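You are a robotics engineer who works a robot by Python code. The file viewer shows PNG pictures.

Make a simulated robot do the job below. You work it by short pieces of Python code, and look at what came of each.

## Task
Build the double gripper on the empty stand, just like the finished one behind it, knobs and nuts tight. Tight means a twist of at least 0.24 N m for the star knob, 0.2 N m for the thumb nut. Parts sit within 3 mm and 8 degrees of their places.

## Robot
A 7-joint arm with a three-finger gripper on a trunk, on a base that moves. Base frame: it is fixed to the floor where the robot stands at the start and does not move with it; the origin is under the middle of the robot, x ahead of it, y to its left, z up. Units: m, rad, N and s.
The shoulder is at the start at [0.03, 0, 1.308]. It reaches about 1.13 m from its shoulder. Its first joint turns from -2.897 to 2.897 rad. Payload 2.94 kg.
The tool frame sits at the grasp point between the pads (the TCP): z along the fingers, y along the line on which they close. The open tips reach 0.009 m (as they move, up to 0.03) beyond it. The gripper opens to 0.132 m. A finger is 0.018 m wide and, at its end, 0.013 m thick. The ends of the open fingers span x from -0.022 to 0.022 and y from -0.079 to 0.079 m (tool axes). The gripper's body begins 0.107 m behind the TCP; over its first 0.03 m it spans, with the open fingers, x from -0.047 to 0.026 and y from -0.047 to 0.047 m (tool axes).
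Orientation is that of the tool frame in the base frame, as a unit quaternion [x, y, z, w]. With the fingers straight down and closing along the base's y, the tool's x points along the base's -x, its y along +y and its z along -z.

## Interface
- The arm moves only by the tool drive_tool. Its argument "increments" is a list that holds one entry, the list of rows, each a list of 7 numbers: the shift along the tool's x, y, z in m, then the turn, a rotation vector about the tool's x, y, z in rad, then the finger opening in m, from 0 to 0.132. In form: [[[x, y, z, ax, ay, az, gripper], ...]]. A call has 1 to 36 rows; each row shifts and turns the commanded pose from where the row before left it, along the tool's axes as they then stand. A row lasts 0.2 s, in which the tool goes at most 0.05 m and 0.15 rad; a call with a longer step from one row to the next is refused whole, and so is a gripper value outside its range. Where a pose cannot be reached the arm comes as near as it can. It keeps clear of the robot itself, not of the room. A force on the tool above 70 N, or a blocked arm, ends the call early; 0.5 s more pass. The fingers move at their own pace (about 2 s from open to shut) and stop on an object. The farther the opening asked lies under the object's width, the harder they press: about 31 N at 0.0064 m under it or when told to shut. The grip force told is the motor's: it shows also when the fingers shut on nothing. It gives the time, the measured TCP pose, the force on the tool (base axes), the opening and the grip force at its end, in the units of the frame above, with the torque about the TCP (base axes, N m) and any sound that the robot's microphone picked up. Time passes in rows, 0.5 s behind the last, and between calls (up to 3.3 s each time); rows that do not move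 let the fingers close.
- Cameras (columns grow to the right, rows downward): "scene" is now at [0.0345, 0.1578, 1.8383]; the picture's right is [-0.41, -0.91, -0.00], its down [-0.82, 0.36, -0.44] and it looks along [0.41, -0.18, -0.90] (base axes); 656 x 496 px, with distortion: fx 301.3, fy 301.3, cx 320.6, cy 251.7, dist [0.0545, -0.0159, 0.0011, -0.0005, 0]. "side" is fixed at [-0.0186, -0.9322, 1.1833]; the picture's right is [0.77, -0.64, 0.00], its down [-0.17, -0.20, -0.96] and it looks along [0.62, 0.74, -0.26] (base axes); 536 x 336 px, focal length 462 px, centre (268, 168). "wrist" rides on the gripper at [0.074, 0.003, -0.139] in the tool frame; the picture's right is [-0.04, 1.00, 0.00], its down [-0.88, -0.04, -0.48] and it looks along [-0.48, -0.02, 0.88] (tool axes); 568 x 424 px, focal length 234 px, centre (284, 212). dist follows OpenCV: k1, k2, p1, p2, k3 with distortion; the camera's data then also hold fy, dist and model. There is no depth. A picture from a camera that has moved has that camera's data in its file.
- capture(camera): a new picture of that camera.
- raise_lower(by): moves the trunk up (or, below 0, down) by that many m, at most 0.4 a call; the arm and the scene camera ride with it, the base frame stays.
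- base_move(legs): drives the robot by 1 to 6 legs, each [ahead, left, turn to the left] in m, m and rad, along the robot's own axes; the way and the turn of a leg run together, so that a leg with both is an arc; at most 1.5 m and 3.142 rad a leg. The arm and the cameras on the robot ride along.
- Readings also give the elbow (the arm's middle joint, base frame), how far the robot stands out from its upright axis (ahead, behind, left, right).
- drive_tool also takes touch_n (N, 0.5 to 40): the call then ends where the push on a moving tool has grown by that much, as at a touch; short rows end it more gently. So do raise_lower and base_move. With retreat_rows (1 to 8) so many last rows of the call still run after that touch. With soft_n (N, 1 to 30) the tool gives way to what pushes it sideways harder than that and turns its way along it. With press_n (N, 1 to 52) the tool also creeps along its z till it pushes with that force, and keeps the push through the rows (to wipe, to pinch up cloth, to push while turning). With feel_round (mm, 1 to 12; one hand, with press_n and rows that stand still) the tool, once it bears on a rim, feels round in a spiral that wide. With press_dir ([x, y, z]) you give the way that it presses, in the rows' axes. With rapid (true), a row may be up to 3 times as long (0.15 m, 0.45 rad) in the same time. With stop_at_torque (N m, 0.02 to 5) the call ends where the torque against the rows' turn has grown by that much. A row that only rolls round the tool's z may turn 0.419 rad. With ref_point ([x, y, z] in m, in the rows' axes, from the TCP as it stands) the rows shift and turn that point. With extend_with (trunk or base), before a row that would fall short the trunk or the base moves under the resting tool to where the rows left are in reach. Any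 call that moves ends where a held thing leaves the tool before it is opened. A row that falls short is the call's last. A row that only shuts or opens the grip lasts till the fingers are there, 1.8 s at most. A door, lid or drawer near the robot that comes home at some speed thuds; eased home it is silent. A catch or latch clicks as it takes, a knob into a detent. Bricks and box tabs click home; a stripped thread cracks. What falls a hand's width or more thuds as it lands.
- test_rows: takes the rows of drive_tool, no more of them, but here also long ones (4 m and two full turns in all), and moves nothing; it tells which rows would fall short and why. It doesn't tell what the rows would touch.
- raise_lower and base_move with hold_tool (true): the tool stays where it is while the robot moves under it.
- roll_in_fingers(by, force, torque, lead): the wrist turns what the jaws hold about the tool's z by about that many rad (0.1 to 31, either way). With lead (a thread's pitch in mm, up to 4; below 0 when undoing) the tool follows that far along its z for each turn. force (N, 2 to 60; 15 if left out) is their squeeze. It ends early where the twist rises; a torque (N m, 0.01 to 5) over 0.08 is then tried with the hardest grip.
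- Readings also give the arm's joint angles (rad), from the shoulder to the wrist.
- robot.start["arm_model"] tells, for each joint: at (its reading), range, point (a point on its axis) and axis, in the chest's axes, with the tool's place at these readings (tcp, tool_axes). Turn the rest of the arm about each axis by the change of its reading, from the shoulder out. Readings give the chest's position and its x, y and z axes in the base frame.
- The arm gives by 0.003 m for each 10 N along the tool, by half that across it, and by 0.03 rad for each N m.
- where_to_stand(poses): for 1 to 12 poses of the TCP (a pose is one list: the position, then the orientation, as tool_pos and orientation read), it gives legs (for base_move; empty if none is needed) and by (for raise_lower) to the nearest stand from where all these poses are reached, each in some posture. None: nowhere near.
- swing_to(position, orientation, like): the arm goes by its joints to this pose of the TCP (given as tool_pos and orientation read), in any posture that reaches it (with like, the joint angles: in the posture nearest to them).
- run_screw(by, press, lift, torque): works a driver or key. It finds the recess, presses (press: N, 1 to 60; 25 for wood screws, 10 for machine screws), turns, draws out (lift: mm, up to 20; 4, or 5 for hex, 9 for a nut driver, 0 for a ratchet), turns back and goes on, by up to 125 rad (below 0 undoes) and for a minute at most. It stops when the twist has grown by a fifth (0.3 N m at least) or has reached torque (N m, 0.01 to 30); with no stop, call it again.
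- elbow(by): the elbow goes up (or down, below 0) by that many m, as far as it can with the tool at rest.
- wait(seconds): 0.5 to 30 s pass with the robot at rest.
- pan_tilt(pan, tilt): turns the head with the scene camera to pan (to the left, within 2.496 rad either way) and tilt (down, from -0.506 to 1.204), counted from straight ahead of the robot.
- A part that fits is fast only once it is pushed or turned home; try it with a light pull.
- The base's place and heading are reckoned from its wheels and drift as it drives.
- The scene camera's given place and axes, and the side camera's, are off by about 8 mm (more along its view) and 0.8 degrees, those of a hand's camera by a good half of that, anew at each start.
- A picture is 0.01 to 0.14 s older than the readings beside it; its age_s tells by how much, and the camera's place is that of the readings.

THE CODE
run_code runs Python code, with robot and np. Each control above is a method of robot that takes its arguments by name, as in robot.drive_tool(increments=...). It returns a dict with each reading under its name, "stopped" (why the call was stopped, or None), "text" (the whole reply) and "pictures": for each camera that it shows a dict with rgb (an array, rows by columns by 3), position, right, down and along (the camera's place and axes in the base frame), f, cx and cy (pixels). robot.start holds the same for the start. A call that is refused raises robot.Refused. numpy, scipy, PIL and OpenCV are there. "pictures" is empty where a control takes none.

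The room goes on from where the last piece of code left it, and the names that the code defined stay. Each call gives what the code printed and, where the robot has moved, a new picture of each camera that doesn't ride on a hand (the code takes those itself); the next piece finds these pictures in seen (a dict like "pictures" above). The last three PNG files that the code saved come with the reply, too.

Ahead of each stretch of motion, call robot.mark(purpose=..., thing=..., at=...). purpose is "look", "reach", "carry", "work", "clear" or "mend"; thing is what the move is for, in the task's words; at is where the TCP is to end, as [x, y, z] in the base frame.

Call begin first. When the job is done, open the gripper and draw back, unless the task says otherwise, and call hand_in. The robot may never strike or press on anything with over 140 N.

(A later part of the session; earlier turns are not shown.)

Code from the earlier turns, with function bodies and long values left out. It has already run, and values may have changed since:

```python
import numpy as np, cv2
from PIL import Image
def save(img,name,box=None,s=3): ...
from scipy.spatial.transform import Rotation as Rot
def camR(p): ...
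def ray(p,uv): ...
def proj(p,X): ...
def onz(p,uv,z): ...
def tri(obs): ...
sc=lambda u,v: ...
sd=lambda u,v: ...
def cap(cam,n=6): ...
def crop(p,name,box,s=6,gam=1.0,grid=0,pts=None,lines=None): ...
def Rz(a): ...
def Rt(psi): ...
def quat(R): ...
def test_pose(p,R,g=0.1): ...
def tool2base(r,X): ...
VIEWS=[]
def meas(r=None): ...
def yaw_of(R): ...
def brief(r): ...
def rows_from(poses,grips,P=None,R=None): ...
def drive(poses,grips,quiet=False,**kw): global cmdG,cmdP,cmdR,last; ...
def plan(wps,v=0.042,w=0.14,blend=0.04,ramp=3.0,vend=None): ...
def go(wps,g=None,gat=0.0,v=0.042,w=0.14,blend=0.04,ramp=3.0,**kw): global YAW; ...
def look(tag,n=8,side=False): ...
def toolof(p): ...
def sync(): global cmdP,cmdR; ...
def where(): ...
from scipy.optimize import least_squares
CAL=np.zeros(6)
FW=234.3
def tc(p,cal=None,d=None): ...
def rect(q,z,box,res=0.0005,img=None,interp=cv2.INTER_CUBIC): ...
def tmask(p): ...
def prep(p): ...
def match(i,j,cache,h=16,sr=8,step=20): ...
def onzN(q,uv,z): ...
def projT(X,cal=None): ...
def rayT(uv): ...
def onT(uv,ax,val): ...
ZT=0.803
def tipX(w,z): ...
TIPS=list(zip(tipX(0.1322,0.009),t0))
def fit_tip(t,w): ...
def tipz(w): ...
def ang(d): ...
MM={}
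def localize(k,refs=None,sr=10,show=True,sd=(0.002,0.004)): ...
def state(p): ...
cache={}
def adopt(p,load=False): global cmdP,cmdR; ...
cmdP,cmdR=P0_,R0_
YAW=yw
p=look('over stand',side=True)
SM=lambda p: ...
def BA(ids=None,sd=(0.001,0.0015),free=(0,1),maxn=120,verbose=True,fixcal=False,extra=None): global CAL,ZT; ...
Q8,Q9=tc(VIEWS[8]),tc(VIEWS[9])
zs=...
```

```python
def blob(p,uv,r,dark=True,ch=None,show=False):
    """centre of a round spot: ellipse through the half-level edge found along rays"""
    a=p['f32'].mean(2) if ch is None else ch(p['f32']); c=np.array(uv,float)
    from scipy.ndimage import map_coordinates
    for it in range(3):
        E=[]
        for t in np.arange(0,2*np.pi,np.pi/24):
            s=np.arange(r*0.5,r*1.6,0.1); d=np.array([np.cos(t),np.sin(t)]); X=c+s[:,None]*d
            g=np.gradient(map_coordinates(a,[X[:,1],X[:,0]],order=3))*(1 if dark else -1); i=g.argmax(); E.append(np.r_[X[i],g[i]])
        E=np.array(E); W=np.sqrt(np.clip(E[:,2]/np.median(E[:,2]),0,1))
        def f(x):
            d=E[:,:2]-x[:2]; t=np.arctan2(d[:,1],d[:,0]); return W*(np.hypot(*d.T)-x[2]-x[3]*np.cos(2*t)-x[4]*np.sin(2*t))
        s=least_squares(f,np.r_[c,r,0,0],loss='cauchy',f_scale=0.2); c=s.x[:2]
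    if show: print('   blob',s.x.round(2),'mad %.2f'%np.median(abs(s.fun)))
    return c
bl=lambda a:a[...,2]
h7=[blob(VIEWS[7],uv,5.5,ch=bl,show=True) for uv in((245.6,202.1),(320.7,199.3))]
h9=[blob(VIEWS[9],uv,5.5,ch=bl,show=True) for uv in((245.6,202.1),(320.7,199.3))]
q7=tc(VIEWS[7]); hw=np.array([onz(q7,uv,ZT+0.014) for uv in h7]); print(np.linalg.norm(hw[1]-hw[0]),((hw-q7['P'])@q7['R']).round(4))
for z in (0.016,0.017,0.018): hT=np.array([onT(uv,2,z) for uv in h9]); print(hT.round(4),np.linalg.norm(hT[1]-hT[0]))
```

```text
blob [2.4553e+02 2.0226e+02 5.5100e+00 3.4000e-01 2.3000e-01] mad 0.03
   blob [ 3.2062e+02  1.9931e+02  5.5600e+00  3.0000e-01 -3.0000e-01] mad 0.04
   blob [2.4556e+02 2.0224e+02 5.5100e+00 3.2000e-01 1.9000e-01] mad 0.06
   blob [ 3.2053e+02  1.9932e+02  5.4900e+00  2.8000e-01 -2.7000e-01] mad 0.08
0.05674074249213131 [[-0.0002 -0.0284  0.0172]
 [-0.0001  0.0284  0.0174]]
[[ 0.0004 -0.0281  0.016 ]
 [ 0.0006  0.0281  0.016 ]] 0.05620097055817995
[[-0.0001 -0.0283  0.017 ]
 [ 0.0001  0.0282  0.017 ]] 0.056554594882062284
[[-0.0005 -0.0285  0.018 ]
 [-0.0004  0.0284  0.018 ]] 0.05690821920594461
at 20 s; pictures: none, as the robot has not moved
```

```python
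np.set_printoptions(suppress=True,linewidth=160)
STC=np.array([0.5616,-0.0496]); AY=4.95
def A(u,v,z): # u to the left along the beam, v away from the robot, z above the bench
    a=np.radians(AY); return np.array([STC[0]-u*np.sin(a)+v*np.cos(a),STC[1]+u*np.cos(a)+v*np.sin(a),ZT+z])
def toA(X):
    a=np.radians(AY); d=np.array(X)[:2]-STC; return np.array([-d[0]*np.sin(a)+d[1]*np.cos(a),d[0]*np.cos(a)+d[1]*np.sin(a),X[2]-ZT])
def tcp_for(Xw,XT,yaw): return np.array(Xw)-Rt(yaw)@np.array(XT)
def see(tag,side=False,**k):
    p=look(tag,side=side); localize(len(VIEWS)-1,**k); state(p); return p
def err(p,Xw,XT):
    q=tc(p); e=q['P']+q['R']@np.array(XT)-Xw; print('  part - target mm',(e*1e3).round(2)); return e
HT=np.array([0.0003,0,0.0313])
adopt(VIEWS[9])
yw=AY-0.15
T=tcp_for(A(0,0,0.0956+0.005),HT,yw)
go([(T+[0,0,0.012],yw),(T,yw)],v=0.02,blend=0.01)
p=see('spacer pre',side=True); err(p,A(0,0,0.0956),HT)
crop(p['side'],'a.png',(170,115,270,205),12,0.8,10)
```

```text
true [ 0.573  -0.0607  0.9632] yaw 5.03 tilt [0.0041 0.001 ] | cmd-true mm [ 0.97 -1.35  1.77] mrad [-1.   4.1 -0.5]
t 21.5 pos [ 0.563  -0.0505  0.929 ] yaw 4.93 tilt [-0.0018 -0.0041] F [-0.1, 0.4, -1.7] T [0.02, -0.02, 0.01] w 0.0919 gf 30.1 stop None
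   cmd-meas mm [-1.1  0.9  0.3] rot [ 0.0041 -0.0018 -0.0023] j [-0.202, 0.391, 0.738, 1.655, -0.005, 0.358, 0.119] chest [0.0549, -0.1467, 1.3065]
   > joints allow a turn about the tool's z of: [2.793, -3.142]
view 10 spacer pre cam in tool [ 0.0737  0.0044 -0.1389] [-0.3809 -0.3991  1.5774]
  loc 10 refs [9, 8, 6, 7, 5] n 1894 d [-0.16  0.39  0.03  1.87 -0.6   0.82] mad 0.07 sd [0.01 0.01 0.01 0.03 0.07 0.03]
  true [ 0.5629 -0.0488  0.9289] yaw 4.97 tilt [-0.0015 -0.0026] | cmd-true mm [-1.03 -0.81  0.43] mrad [ 2.6 -1.5 -2.9]
  part - target mm [0.99 0.73 4.57]
at 21 s; pictures: scene, side, a.png
```

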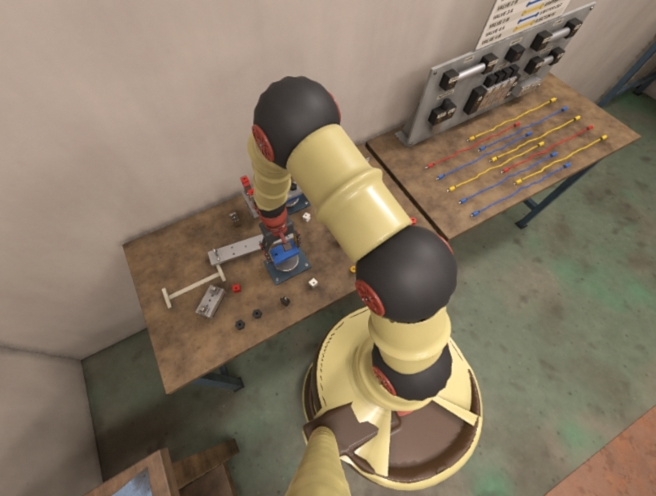

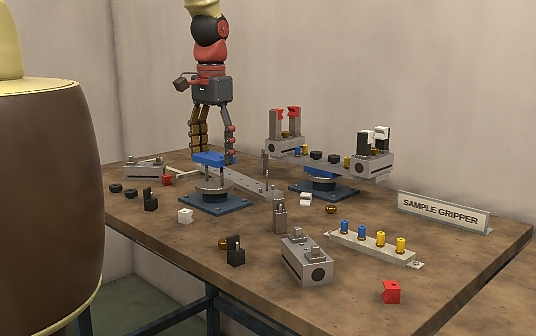

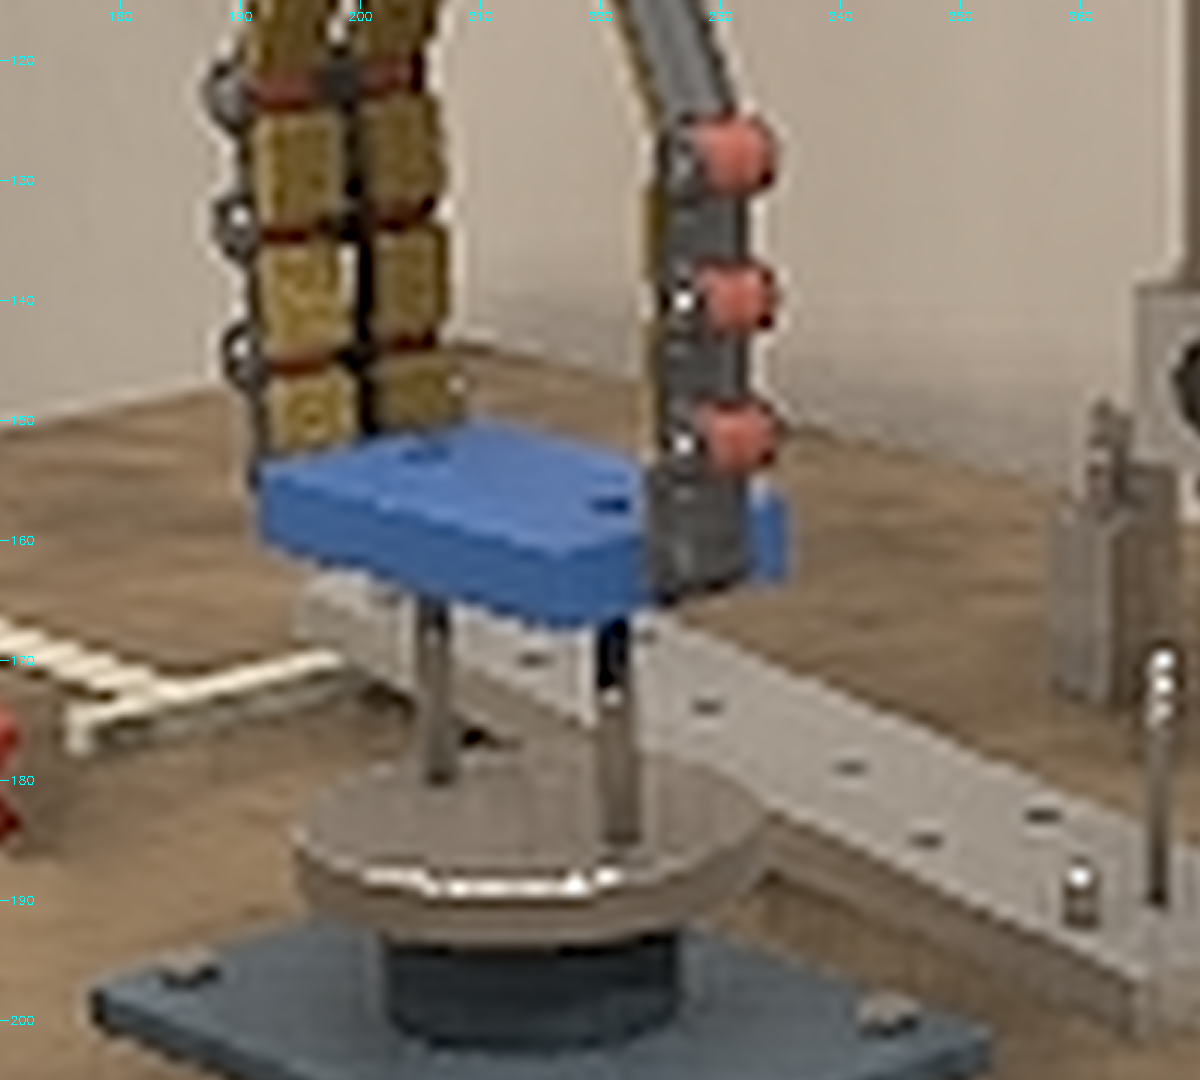

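```python
def line(P0,steps,R):
    out=[];P=np.array(P0,float)
    for s in steps: P=P+np.array(s if not np.isscalar(s) else [0,0,s]); out.append((P.copy(),R))
    return out
e=err(VIEWS[10],A(0,0,0.0956),HT); adopt(VIEWS[10])
st=[[-e[0],-e[1],-0.001],-0.0015,-0.0015,-0.0015,-0.0015,-0.0015,-0.002,-0.003]
r=drive(line(cmdP,st,Rt(yw)),0.084,touch_n=4)
p=see('spacer in',side=True); err(p,A(0,0,0.0956),HT)
crop(p,'a.png',(195,140,365,250),8,0.8,5)
```

```text
part - target mm [0.99 0.73 4.57]
  true [ 0.5629 -0.0488  0.9289] yaw 4.97 tilt [-0.0015 -0.0026] | cmd-true mm [-1.03 -0.81  0.43] mrad [ 2.6 -1.5 -2.9]
t 23.4 pos [ 0.5615 -0.0518  0.9154] yaw 4.93 tilt [-0.0018 -0.0041] F [-0.4, -0.2, -2.8] T [0.01, -0.01, 0.0] w 0.0919 gf 30.4 stop None
   cmd-meas mm [ 0.4  2.3 -0. ] rot [ 0.0041 -0.0018 -0.0023] j [-0.201, 0.414, 0.747, 1.641, -0.005, 0.337, 0.119] chest [0.055, -0.1467, 1.3064]
   > joints allow a turn about the tool's z of: [2.793, -2.967]
view 11 spacer in cam in tool [ 0.0736  0.0051 -0.1405] [-0.3831 -0.3973  1.5771]
  loc 11 refs [10, 9, 8, 6, 7] n 2738 d [ 0.64  0.08 -0.77 -0.89 -0.2  -0.14] mad 0.07 sd [0.01 0.01 0.01 0.03 0.06 0.03]
  true [ 0.5624 -0.0493  0.9161] yaw 4.96 tilt [-0.0018 -0.0029] | cmd-true mm [-0.41 -0.22 -0.72] mrad [ 2.9 -1.8 -2.8]
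  part - target mm [ 0.4   0.21 -8.21]
at 23 s; pictures: scene, side, a.png
```

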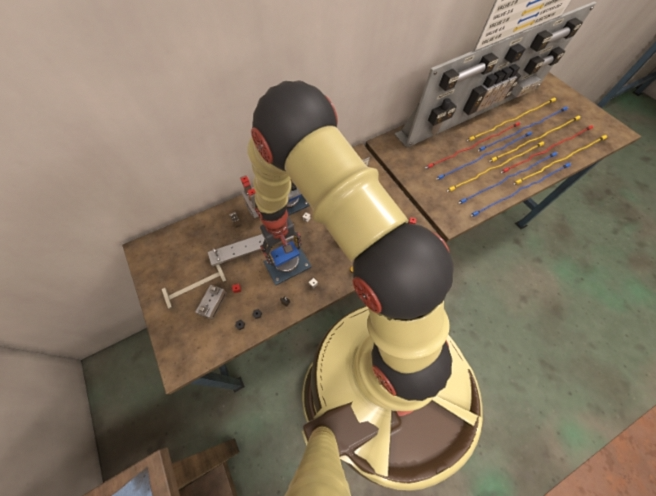

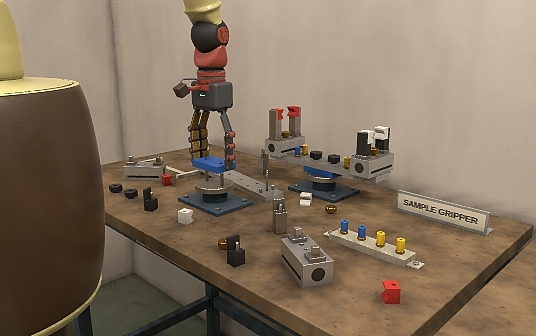

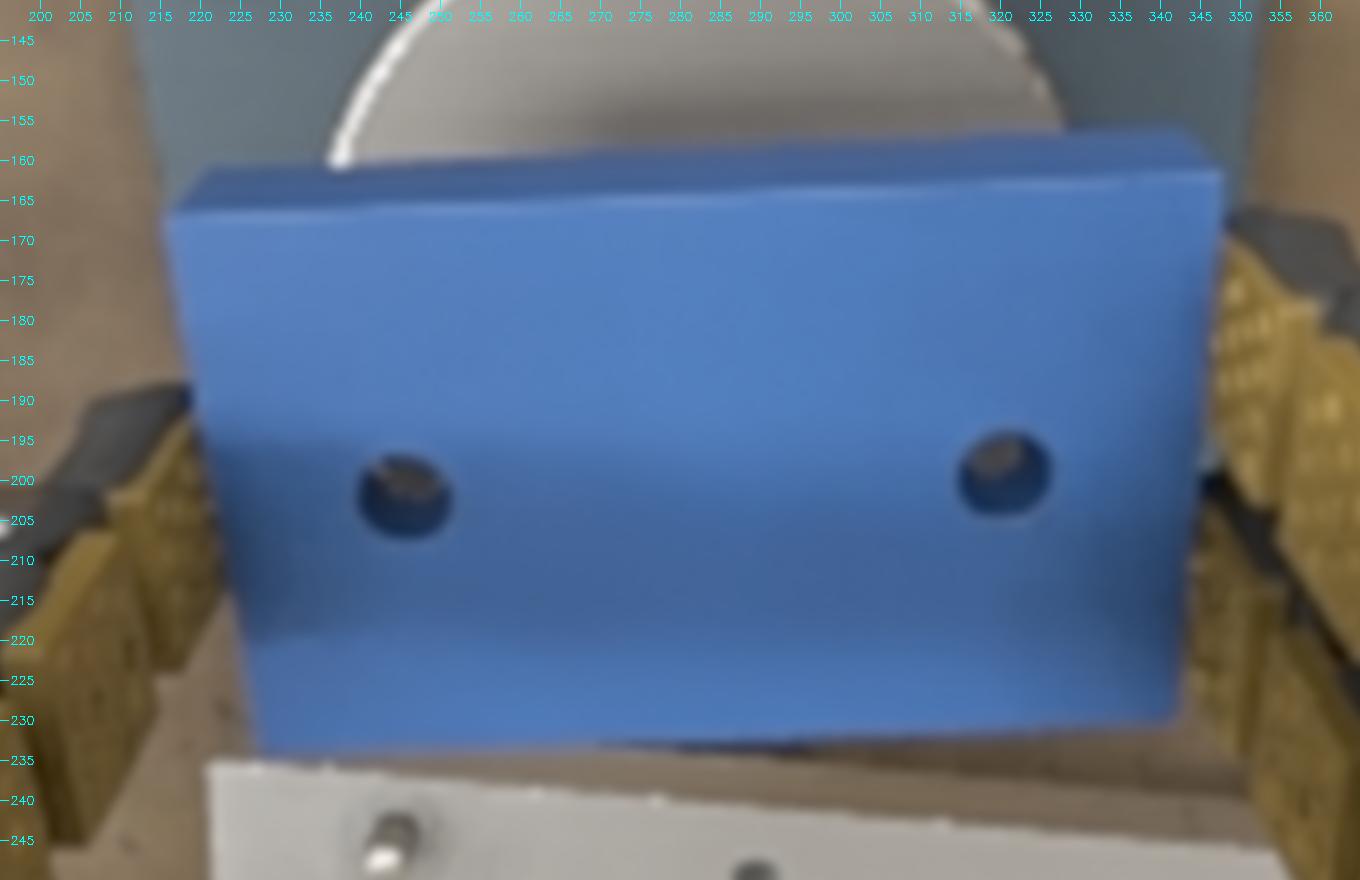

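```python
st=[-0.005]*6+[-0.003]+[-0.0015]*6
r=drive(line(cmdP,st,cmdR),0.084,touch_n=5)
p=see('spacer down',side=True); err(p,A(0,0,0.051),HT)
crop(p,'a.png',(195,120,365,250),8,0.8,5)
crop(p['side'],'b.png',(170,135,270,225),12,0.8,10)
```

```text
t 26.6 pos [ 0.5623 -0.0508  0.8787] yaw 5.04 tilt [-0.0061  0.0017] F [-1.0, 0.1, -1.0] T [0.03, -0.02, -0.06] w 0.0919 gf 30.9 stop stopped in row 13: the force on the tool changed by as much as was asked; the commanded pose now lies on the row's line, as far along as the tool got
   cmd-meas mm [-0.4  1.3 -5.3] rot [-0.0017 -0.0061 -0.0043] j [-0.195, 0.492, 0.768, 1.59, 0.014, 0.291, 0.098] chest [0.0546, -0.1467, 1.3065]
   > joints allow a turn about the tool's z of: [2.793, -3.142]
   > stopped in row 13: the force on the tool changed by as much as was asked; the commanded pose now lies on the row's line, as far along as the tool got
view 12 spacer down cam in tool [ 0.0732  0.0038 -0.138 ] [-0.3808 -0.3995  1.5819]
  loc 12 refs [11, 10, 9, 8, 6] n 2609 d [ 0.01  0.37  1.07  0.42 -1.96  0.96] mad 0.06 sd [0.01 0.01 0.01 0.03 0.06 0.03]
  true [ 0.563  -0.0498  0.8787] yaw 4.84 tilt [-0.0046  0.0026] | cmd-true mm [-0.69 -0.95  0.01] mrad [-0.8  1.5  3.6]
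  part - target mm [ 0.95 -0.19 -1.  ]
at 27 s; pictures: scene, side, a.png, b.png
```

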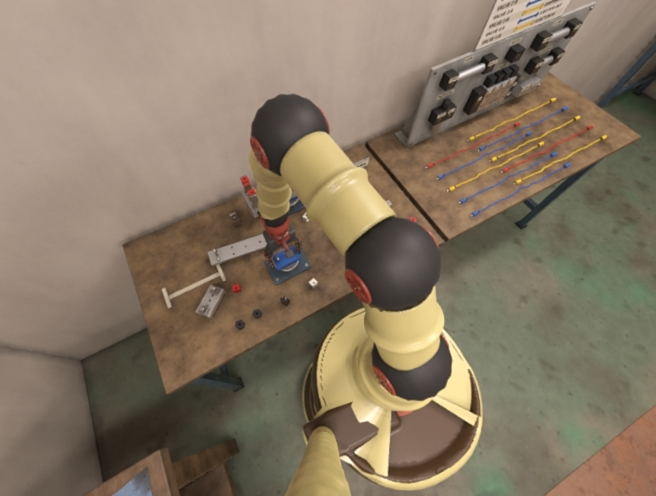

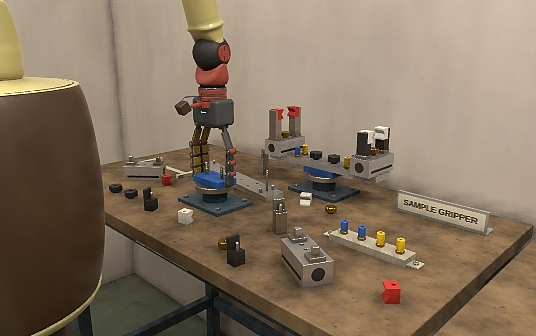

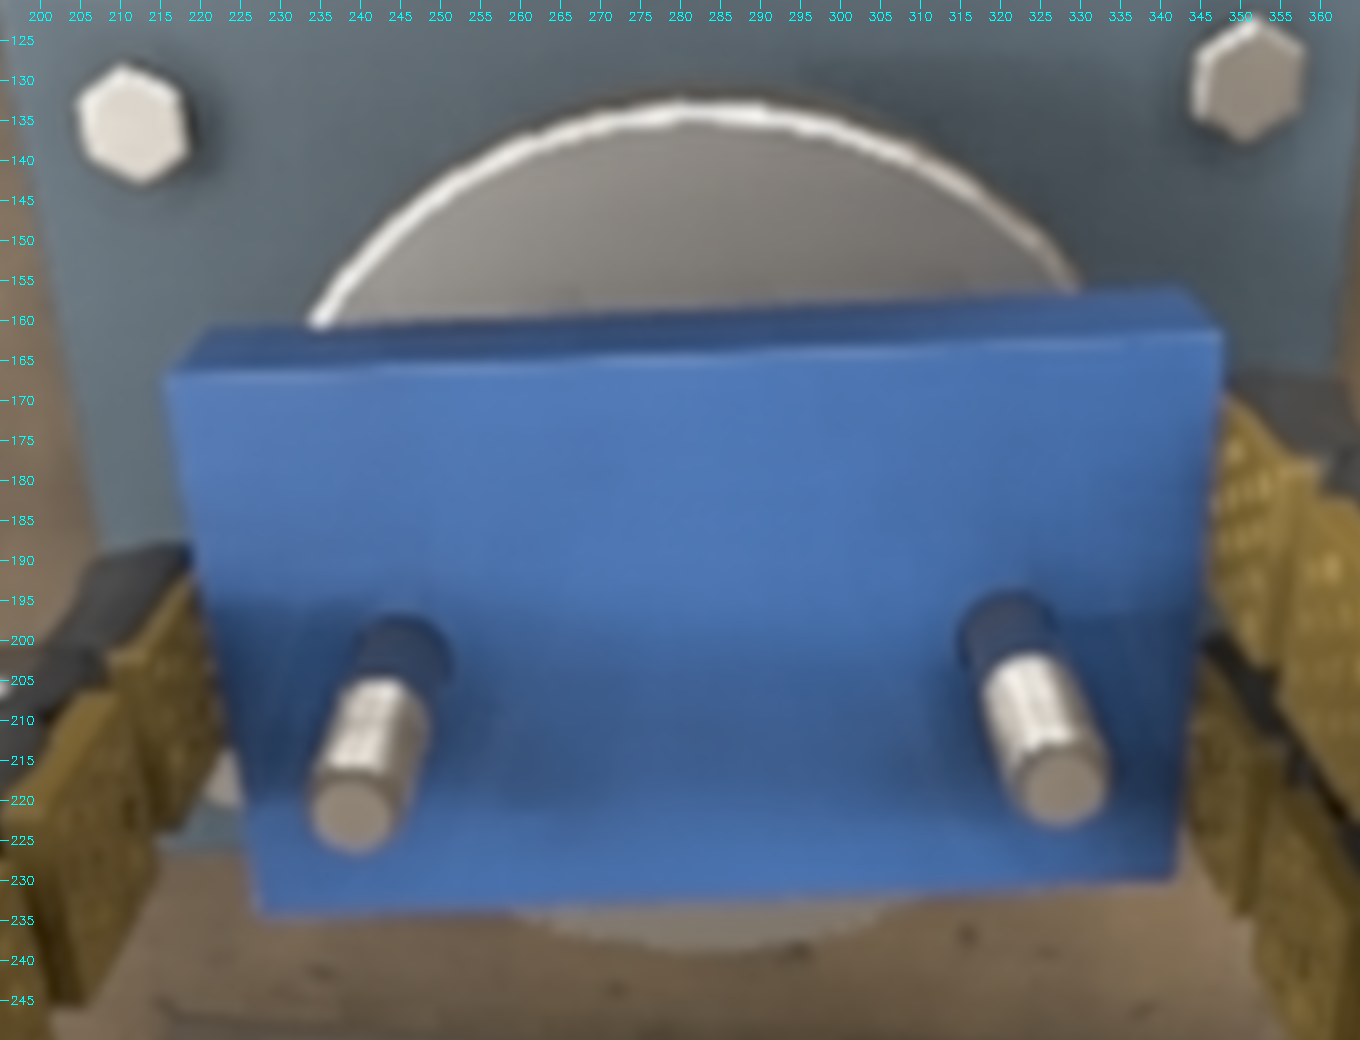

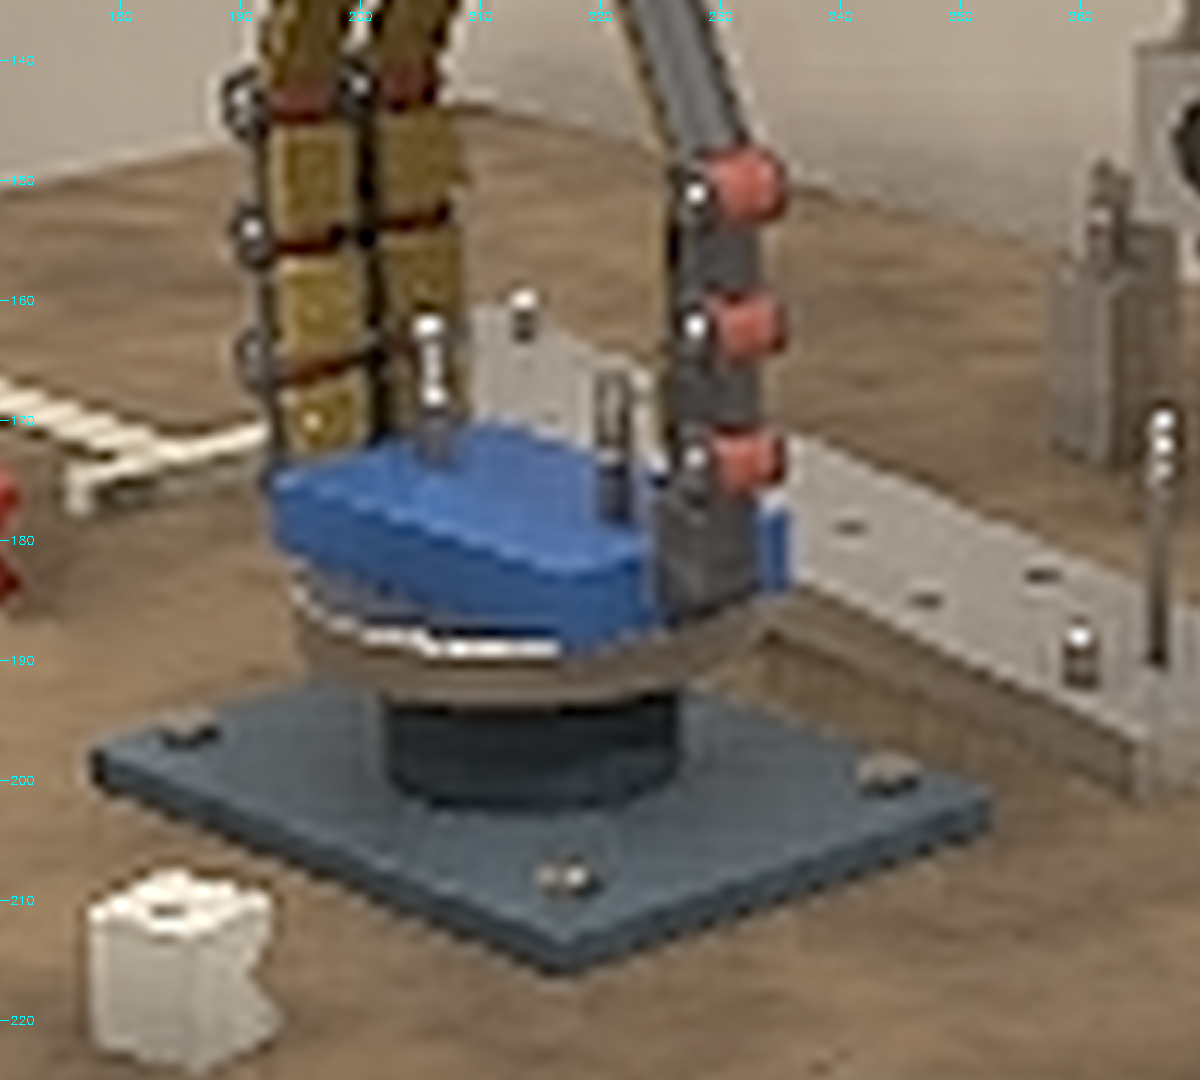

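```python
Q8,Q12=tc(VIEWS[8]),tc(VIEWS[12])
for a,b in(((409.2,143.3),(239,222)),((466.5,142.3),(327.4,218.7))):
    X,e=tri([(Q8,a),(Q12,b)]); print(X.round(4),(toA(X)*1e3).round(2),e)
def top(k,z,box,res=0.0004,name=None,grid=0.02,marks=None,gam=0.8):
    q=tc(VIEWS[k]) if np.isscalar(k) else k
    o,xs,ys=rect(q,z,box,res); o=(np.clip(o/255,0,1)**gam*255).astype(np.uint8).copy()
    if grid:
        for x in np.arange(np.ceil(box[0]/grid)*grid,box[1],grid):
            r=int(round((xs[0]-x)/res)); cv2.line(o,(0,r),(8,r),(0,255,255),1); cv2.putText(o,'%.3f'%x,(10,r+4),0,0.35,(0,255,255),1)
        for y in np.arange(np.ceil(box[2]/grid)*grid,box[3],grid):
            c=int(round((ys[0]-y)/res)); cv2.line(o,(c,0),(c,8),(0,255,255),1); cv2.putText(o,'%.3f'%y,(c-18,20),0,0.35,(0,255,255),1)
    if marks is not None:
        for m in marks:
            m=np.atleast_2d(m); T=lambda X:(int(round((ys[0]-X[1])/res*16)),int(round((xs[0]-X[0])/res*16)))
            if len(m)==1: cv2.circle(o,T(m[0]),3*16,(255,0,255),1,cv2.LINE_AA,4)
            for a,b in zip(m[:-1],m[1:]): cv2.line(o,T(a),T(b),(0,255,0),1,cv2.LINE_AA,4)
    if name: Image.fromarray(o).save(name)
    return o
box=(0.63,0.74,-0.14,0.22)
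Image.fromarray(np.vstack([top(k,ZT+0.014,box,0.0003) for k in(8,9,11,12)])).save('a.png')
save(VIEWS[12]['rgb'],'b.png',None,2.5)
```

```text
[ 0.5637 -0.0777  0.8937] [-28.19  -0.32  96.29] [array([0.1, 0.2]), array([-0.2, -0.4])]
[ 0.559  -0.0222  0.8938] [27.52 -0.22 96.37] [array([0.1, 0.1]), array([-0.1, -0.2])]
at 27 s; pictures: a.png, b.png
```

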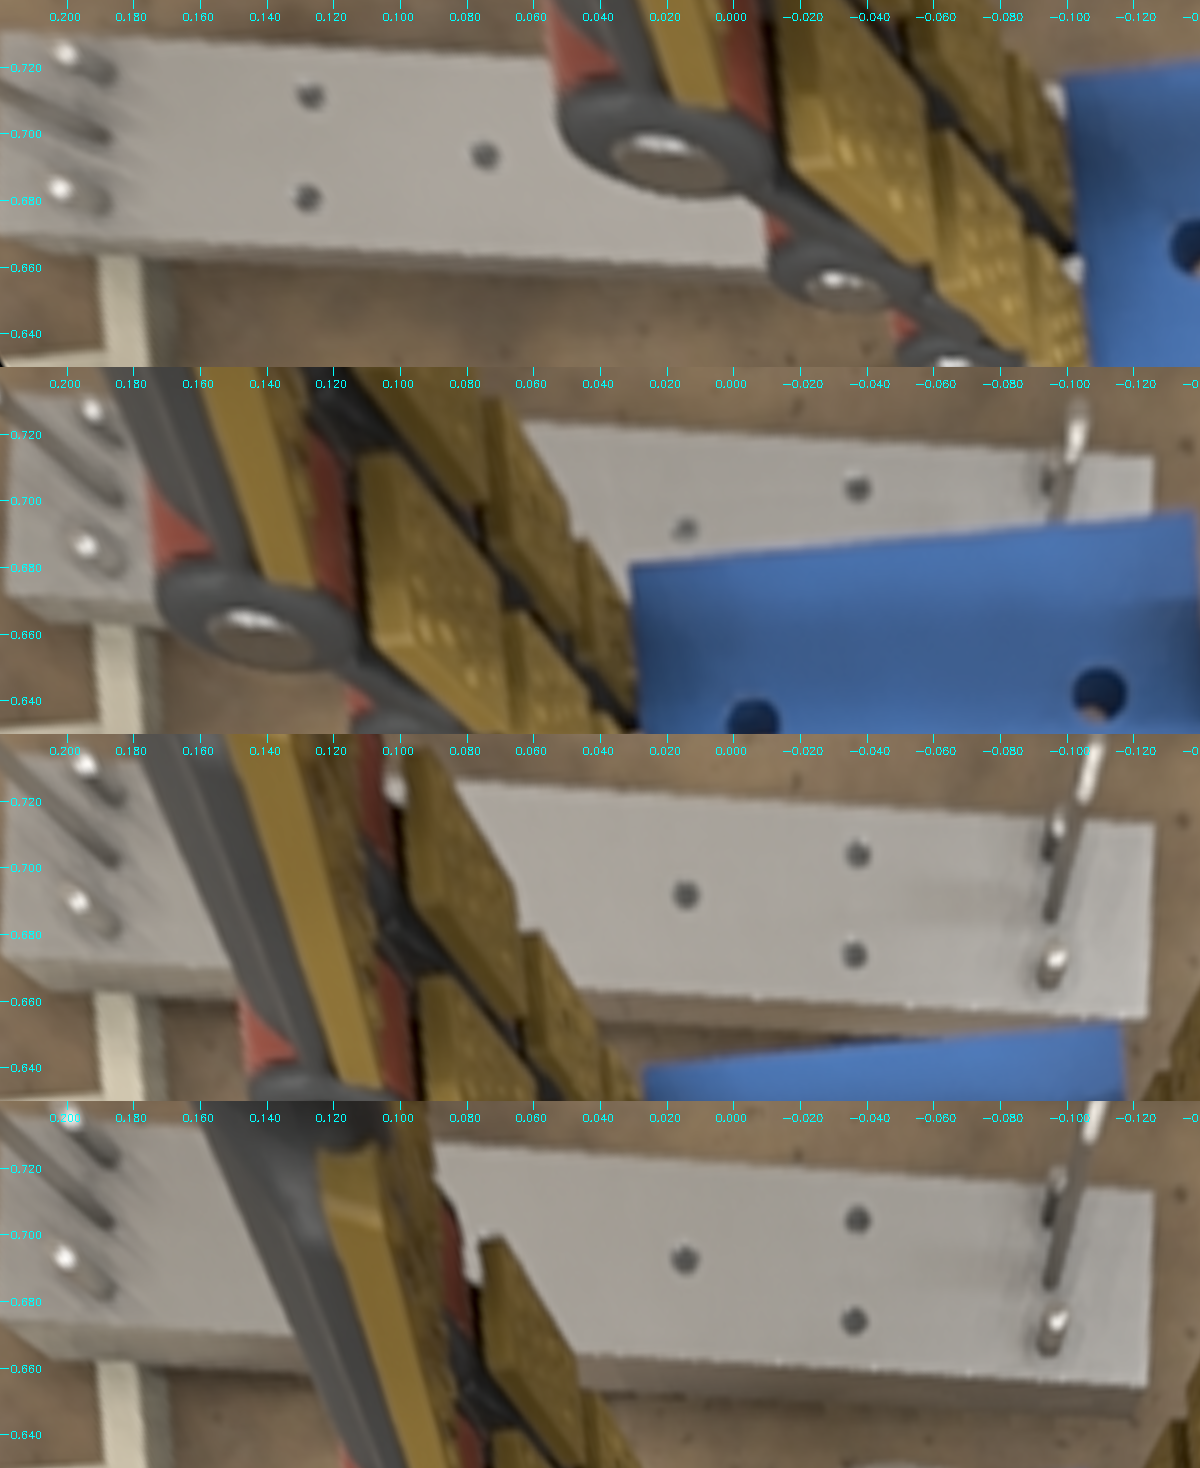

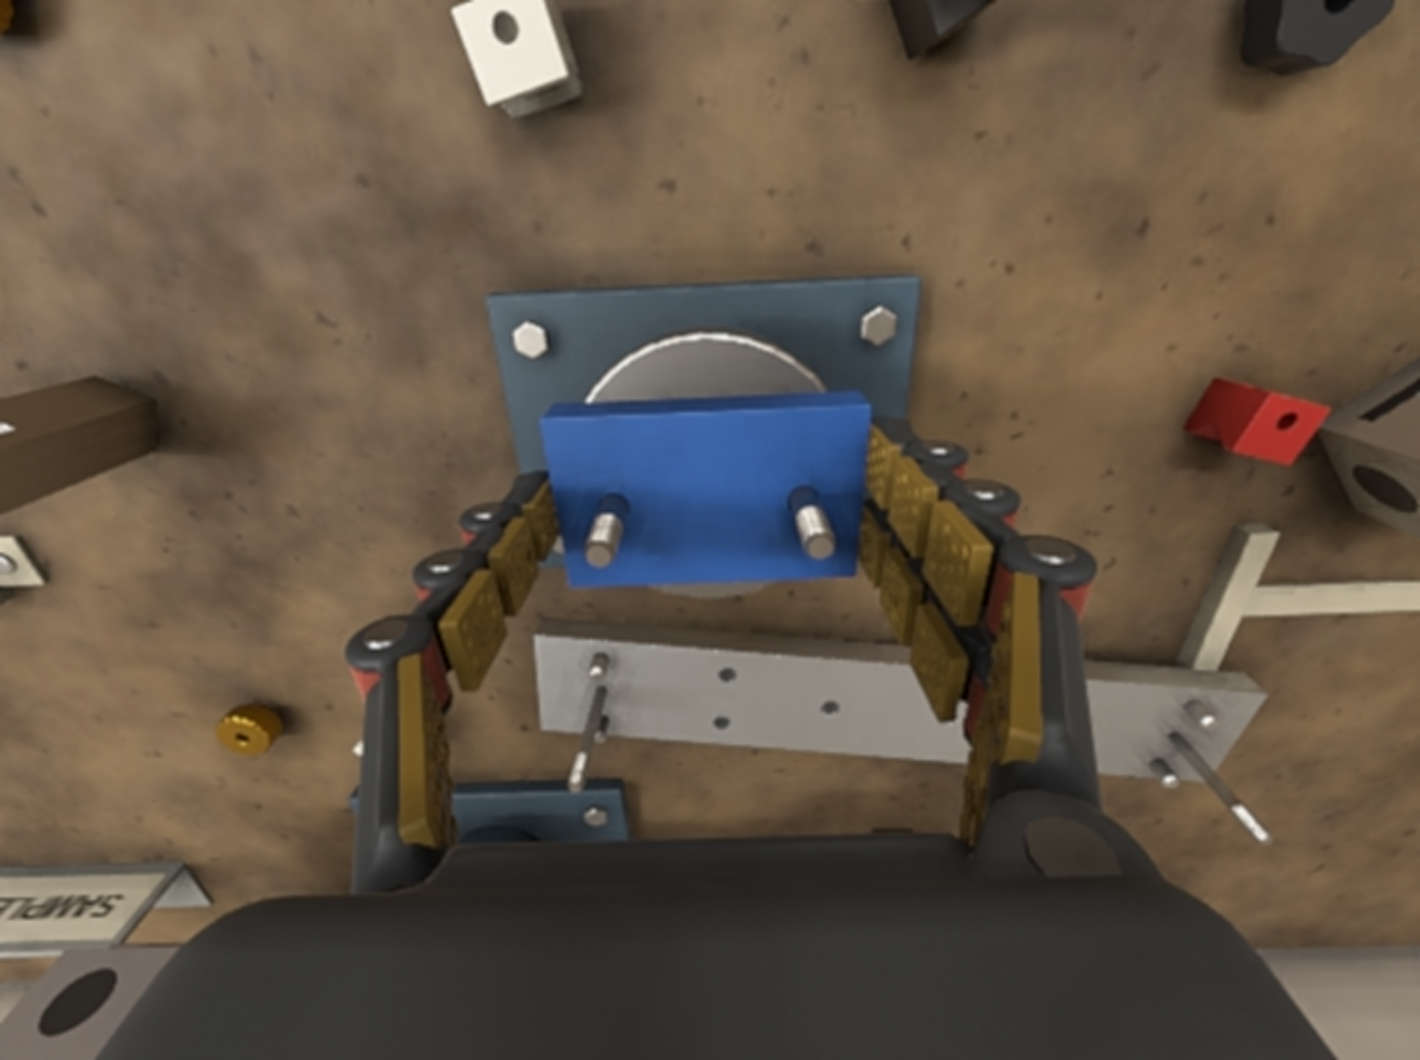

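```python
def multi(X0,rad,ks,dark=True,ch=None,it=2):
    X=np.array(X0,float)
    for _ in range(it):
        obs=[]
        for k in ks:
            q=tc(VIEWS[k]); uv=proj(q,X)[0]; r=rad*FW/((X-q['position'])@q['along'])
            obs.append((q,blob(VIEWS[k],uv,r*0.9,dark,ch)))
        X,e=tri(obs)
    return X,e
Q9,Q11=tc(VIEWS[9]),tc(VIEWS[11])
f=lambda q,x,y:proj(q,[x,y,ZT+0.014])[0]
for nm,ob in {'hR':[(9,0.6915,0.0143),(11,0.6917,0.0143),(12,0.6925,0.0143)],'fRb':[(9,0.7035,-0.0372),(11,0.7037,-0.0375),(12,0.7043,-0.0372)]}.items():
    obs=[(tc(VIEWS[k]),blob(VIEWS[k],f(tc(VIEWS[k]),x,y),2.8)) for k,x,y in ob]
    X,e=tri(obs); print(nm,X.round(4),round(X[2]-ZT,4),e)
a=crop(VIEWS[8],None,(480,150,568,262),8,0.8,10); b=crop(VIEWS[9],None,(420,168,508,280),8,0.8,10)
Image.fromarray(np.hstack([a,b])).save('a.png')
crop(VIEWS[12],'b.png',(420,200,540,345),8,0.8,10)
crop(VIEWS[1]['side'],'c.png',(150,140,230,190),16,0.8,10)
```

```text
hR [0.6876 0.0132 0.8163] 0.0189 [array([-0.2, -0. ]), array([ 0.2, -0. ]), array([0.1, 0. ])]
fRb [ 0.7009 -0.0376  0.8147] 0.0173 [array([ 0.1, -0. ]), array([-0. ,  0.1]), array([-0.1, -0.1])]
at 27 s; pictures: a.png, b.png, c.png
```

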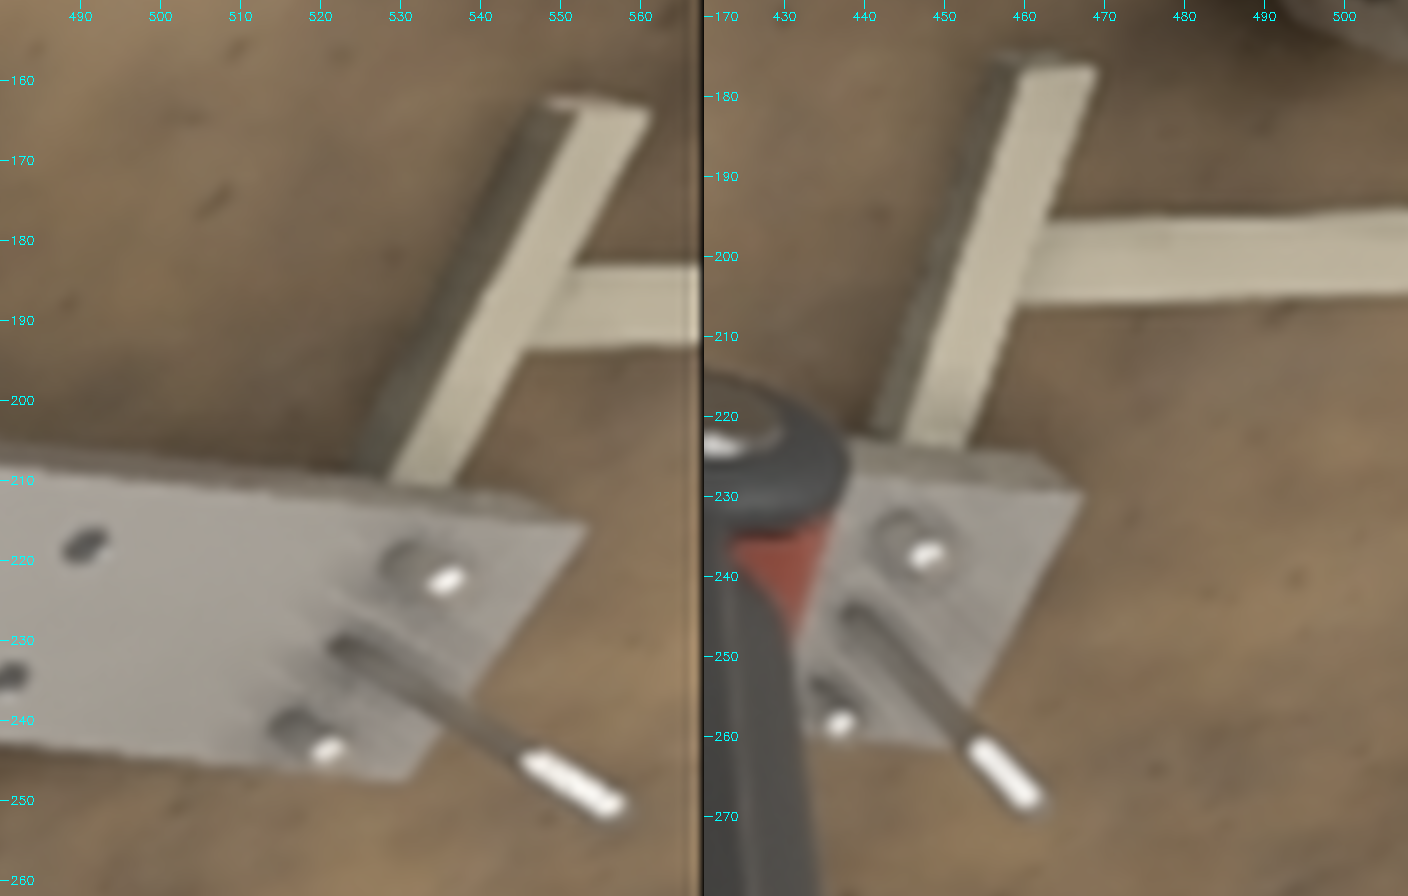

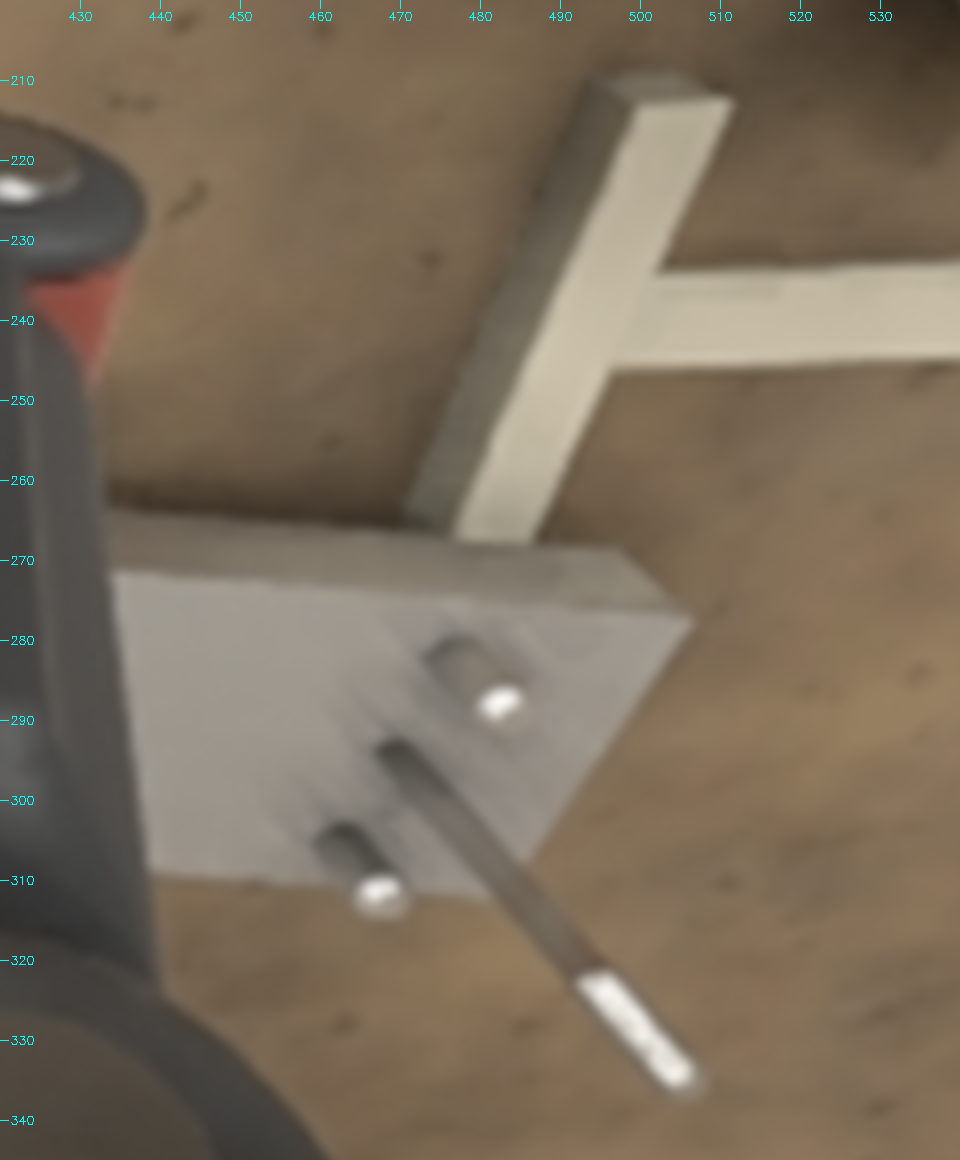

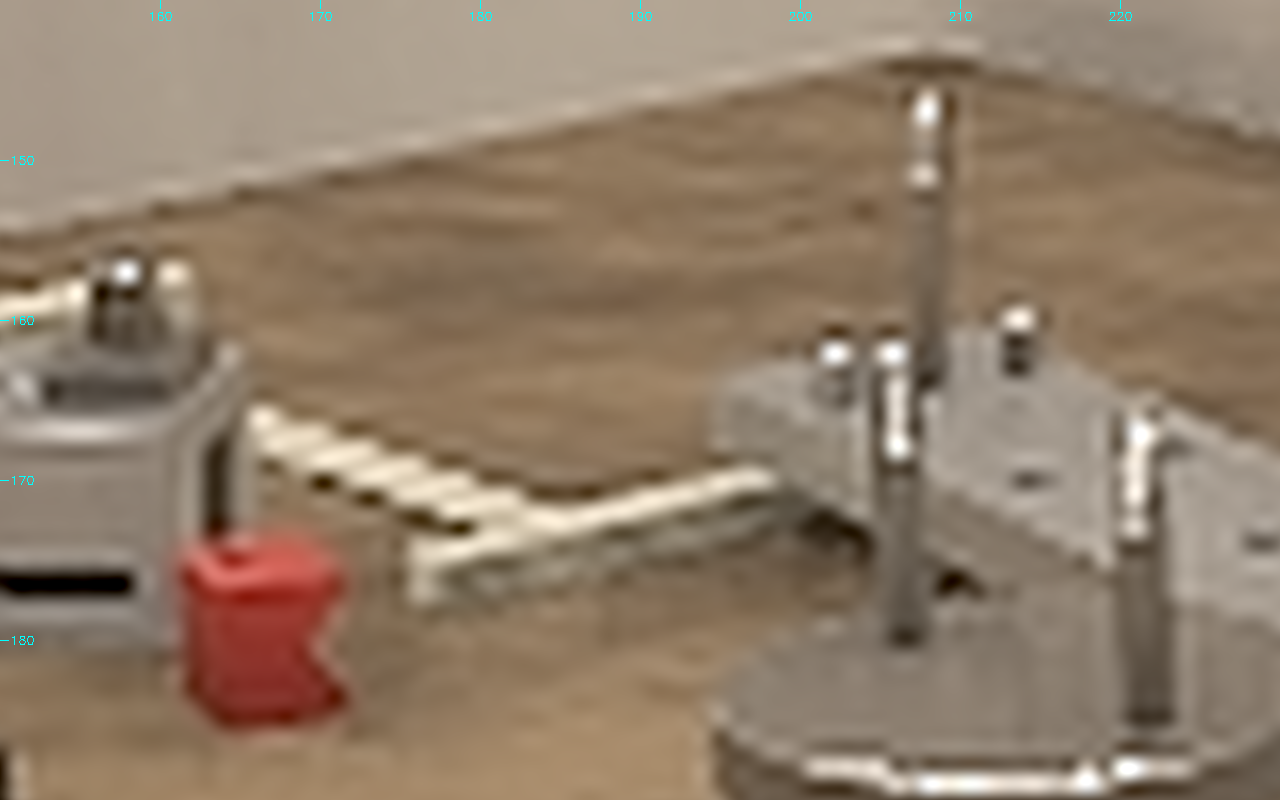

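```python
obs=[]  # (view, model point as function of dims, uv)
def add(k,nm,uv,r=None):
    obs.append((k,nm,blob(VIEWS[k],uv,r) if r else np.array(uv)))
for k,x,y in[(9,0.6915,0.0143),(11,0.6917,0.0143),(12,0.6925,0.0143)]: add(k,'hR',f(tc(VIEWS[k]),x,y),2.8)
for k,x,y in[(9,0.7035,-0.0372),(11,0.7037,-0.0375),(12,0.7043,-0.0372)]: add(k,'fRb',f(tc(VIEWS[k]),x,y),2.8)
for k,x,y in[(11,0.6738,-0.0362),(12,0.674,-0.0362)]: add(k,'fRf',f(tc(VIEWS[k]),x,y),2.8)
add(8,'hL',f(Q8,0.6935,0.0743),2.5); add(8,'fLb',f(Q8,0.7113,0.1267),2.2); add(8,'fLf',f(Q8,0.6807,0.1275),2.3)
add(8,'cLf',(553.8,215.5)); add(8,'cLb',(530.3,247.6)); add(9,'cLf',(467.7,229.5)); add(12,'cLf',(506.7,277.5))
for k,x,y in[(9,0.7132,-0.1262),(11,0.7132,-0.1262),(12,0.7132,-0.1260)]: add(k,'cRb',f(tc(VIEWS[k]),x,y))
for k,x,y in[(11,0.6545,-0.1240),(12,0.6545,-0.1238)]: add(k,'cRf',f(tc(VIEWS[k]),x,y))
def bm(nm,d):
    s=1 if nm[1]=='L' else -1; t={'f':-1,'b':1}.get(nm[2:3],0)
    return {'h':[0,s*0.028,0],'f':[t*d[1],s*d[0],0],'c':[t*d[3],s*d[2],0]}[nm[0]]
def rb(x): return np.concatenate([proj(tc(VIEWS[k]),x[:3]+Rot.from_rotvec(x[3:6]).apply(bm(nm,x[6:])))[0]-uv for k,nm,uv in obs])
s=least_squares(rb,[0.69,0.04,0.817,0.03,0,-0.05,0.08,0.015,0.168,0.029],loss='soft_l1',f_scale=0.3); print(s.x.round(4),s.x[2]-ZT,np.degrees(s.x[3:6])); print(s.fun.round(1))
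BEAM=s.x.copy()
```

```text
[ 0.6891  0.0412  0.8167  0.0304  0.0025 -0.0332  0.0783  0.0149  0.1664  0.0294] 0.019259981545826088 [ 1.74337595  0.14585464 -1.90056173]
[-0.3  0.1  0.1  0.  -0.1  0.1  0.1  0.1  0.1  0.1  0.  -0.1 -0.   0.  -0.   0.2  0.  -0.   0.   0.1  0.2 -0.  -0.3  0.2  0.   0.  -0.2  0.   0.2 -0.7  0.2
 -0.1  0.2 -0.1  0.  -0.1 -0.1 -0.1 -0.3 -0.1]
at 27 s; pictures: none, as the robot has not moved
```

```python
def release_and_go(gopen,wps,g=None,gat=0.3,**k):
    global YAW
    kw={a:k.pop(a) for a in list(k) if a not in('v','w','blend','ramp')}
    poses,y=plan(wps,**k); n=len(poses)
    gs=[gopen if (g is None or i<gat*n) else g for i in range(n)]
    r=drive([(cmdP,cmdR)]+poses,[gopen]+gs,**kw); YAW=y; return r
adopt(VIEWS[12])
RB=Rot.from_rotvec(BEAM[3:6]).as_matrix(); Rg=RB@Rt(90); G=BEAM[:3]+RB@[0,0,0.0185]
robot.mark(purpose='clear',thing='blue spacer plate',at=[0.563,-0.05,0.95])
drive([(cmdP,cmdR)],0.104,quiet=True)
robot.mark(purpose='reach',thing='cross beam',at=G.tolist())
go([(cmdP+[0,0,0.075],YAW),(G+[0,0,0.10],Rg),(G+RB@[0,0,0.024],Rg)],g=0.078,gat=0.35,blend=0.035)
p=see('over beam',side=True)
save(p['rgb'],'a.png',None,2.5)
```

```text
true [ 0.563  -0.0498  0.8787] yaw 4.84 tilt [-0.0046  0.0026] | cmd-true mm [-0.69 -0.95  0.01] mrad [-0.8  1.5  3.6]
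t 31.1 pos [0.6896 0.0375 0.8598] yaw 87.90 tilt [-0.0037  0.0269] F [-0.3, -0.2, 0.0] T [-0.02, 0.0, -0.01] w 0.0785 gf 0.0 stop None
   cmd-meas mm [-0.4  2.4 -0.7] rot [ 0.0035 -0.0018  0.0036] j [-0.284, 0.777, 0.606, 1.227, 0.058, 0.52, -1.3] chest [0.0557, -0.1457, 1.3072]
   > joints allow a turn about the tool's z of: [4.189, -1.571]
view 13 over beam cam in tool [ 0.0735  0.0052 -0.1395] [-0.3834 -0.4     1.5781]
  loc 13 refs [12, 11, 10, 9, 8] n 751 d [ 2.2   0.09 -0.28  0.84 -1.1  -0.06] mad 0.09 sd [0.03 0.03 0.03 0.2  0.17 0.11]
  true [0.6896 0.0384 0.8602] yaw 87.84 tilt [-0.0035  0.0296] | cmd-true mm [-0.4   1.54 -1.04] mrad [ 0.8 -1.6  4.5]
at 31 s; pictures: scene, side, a.png
```

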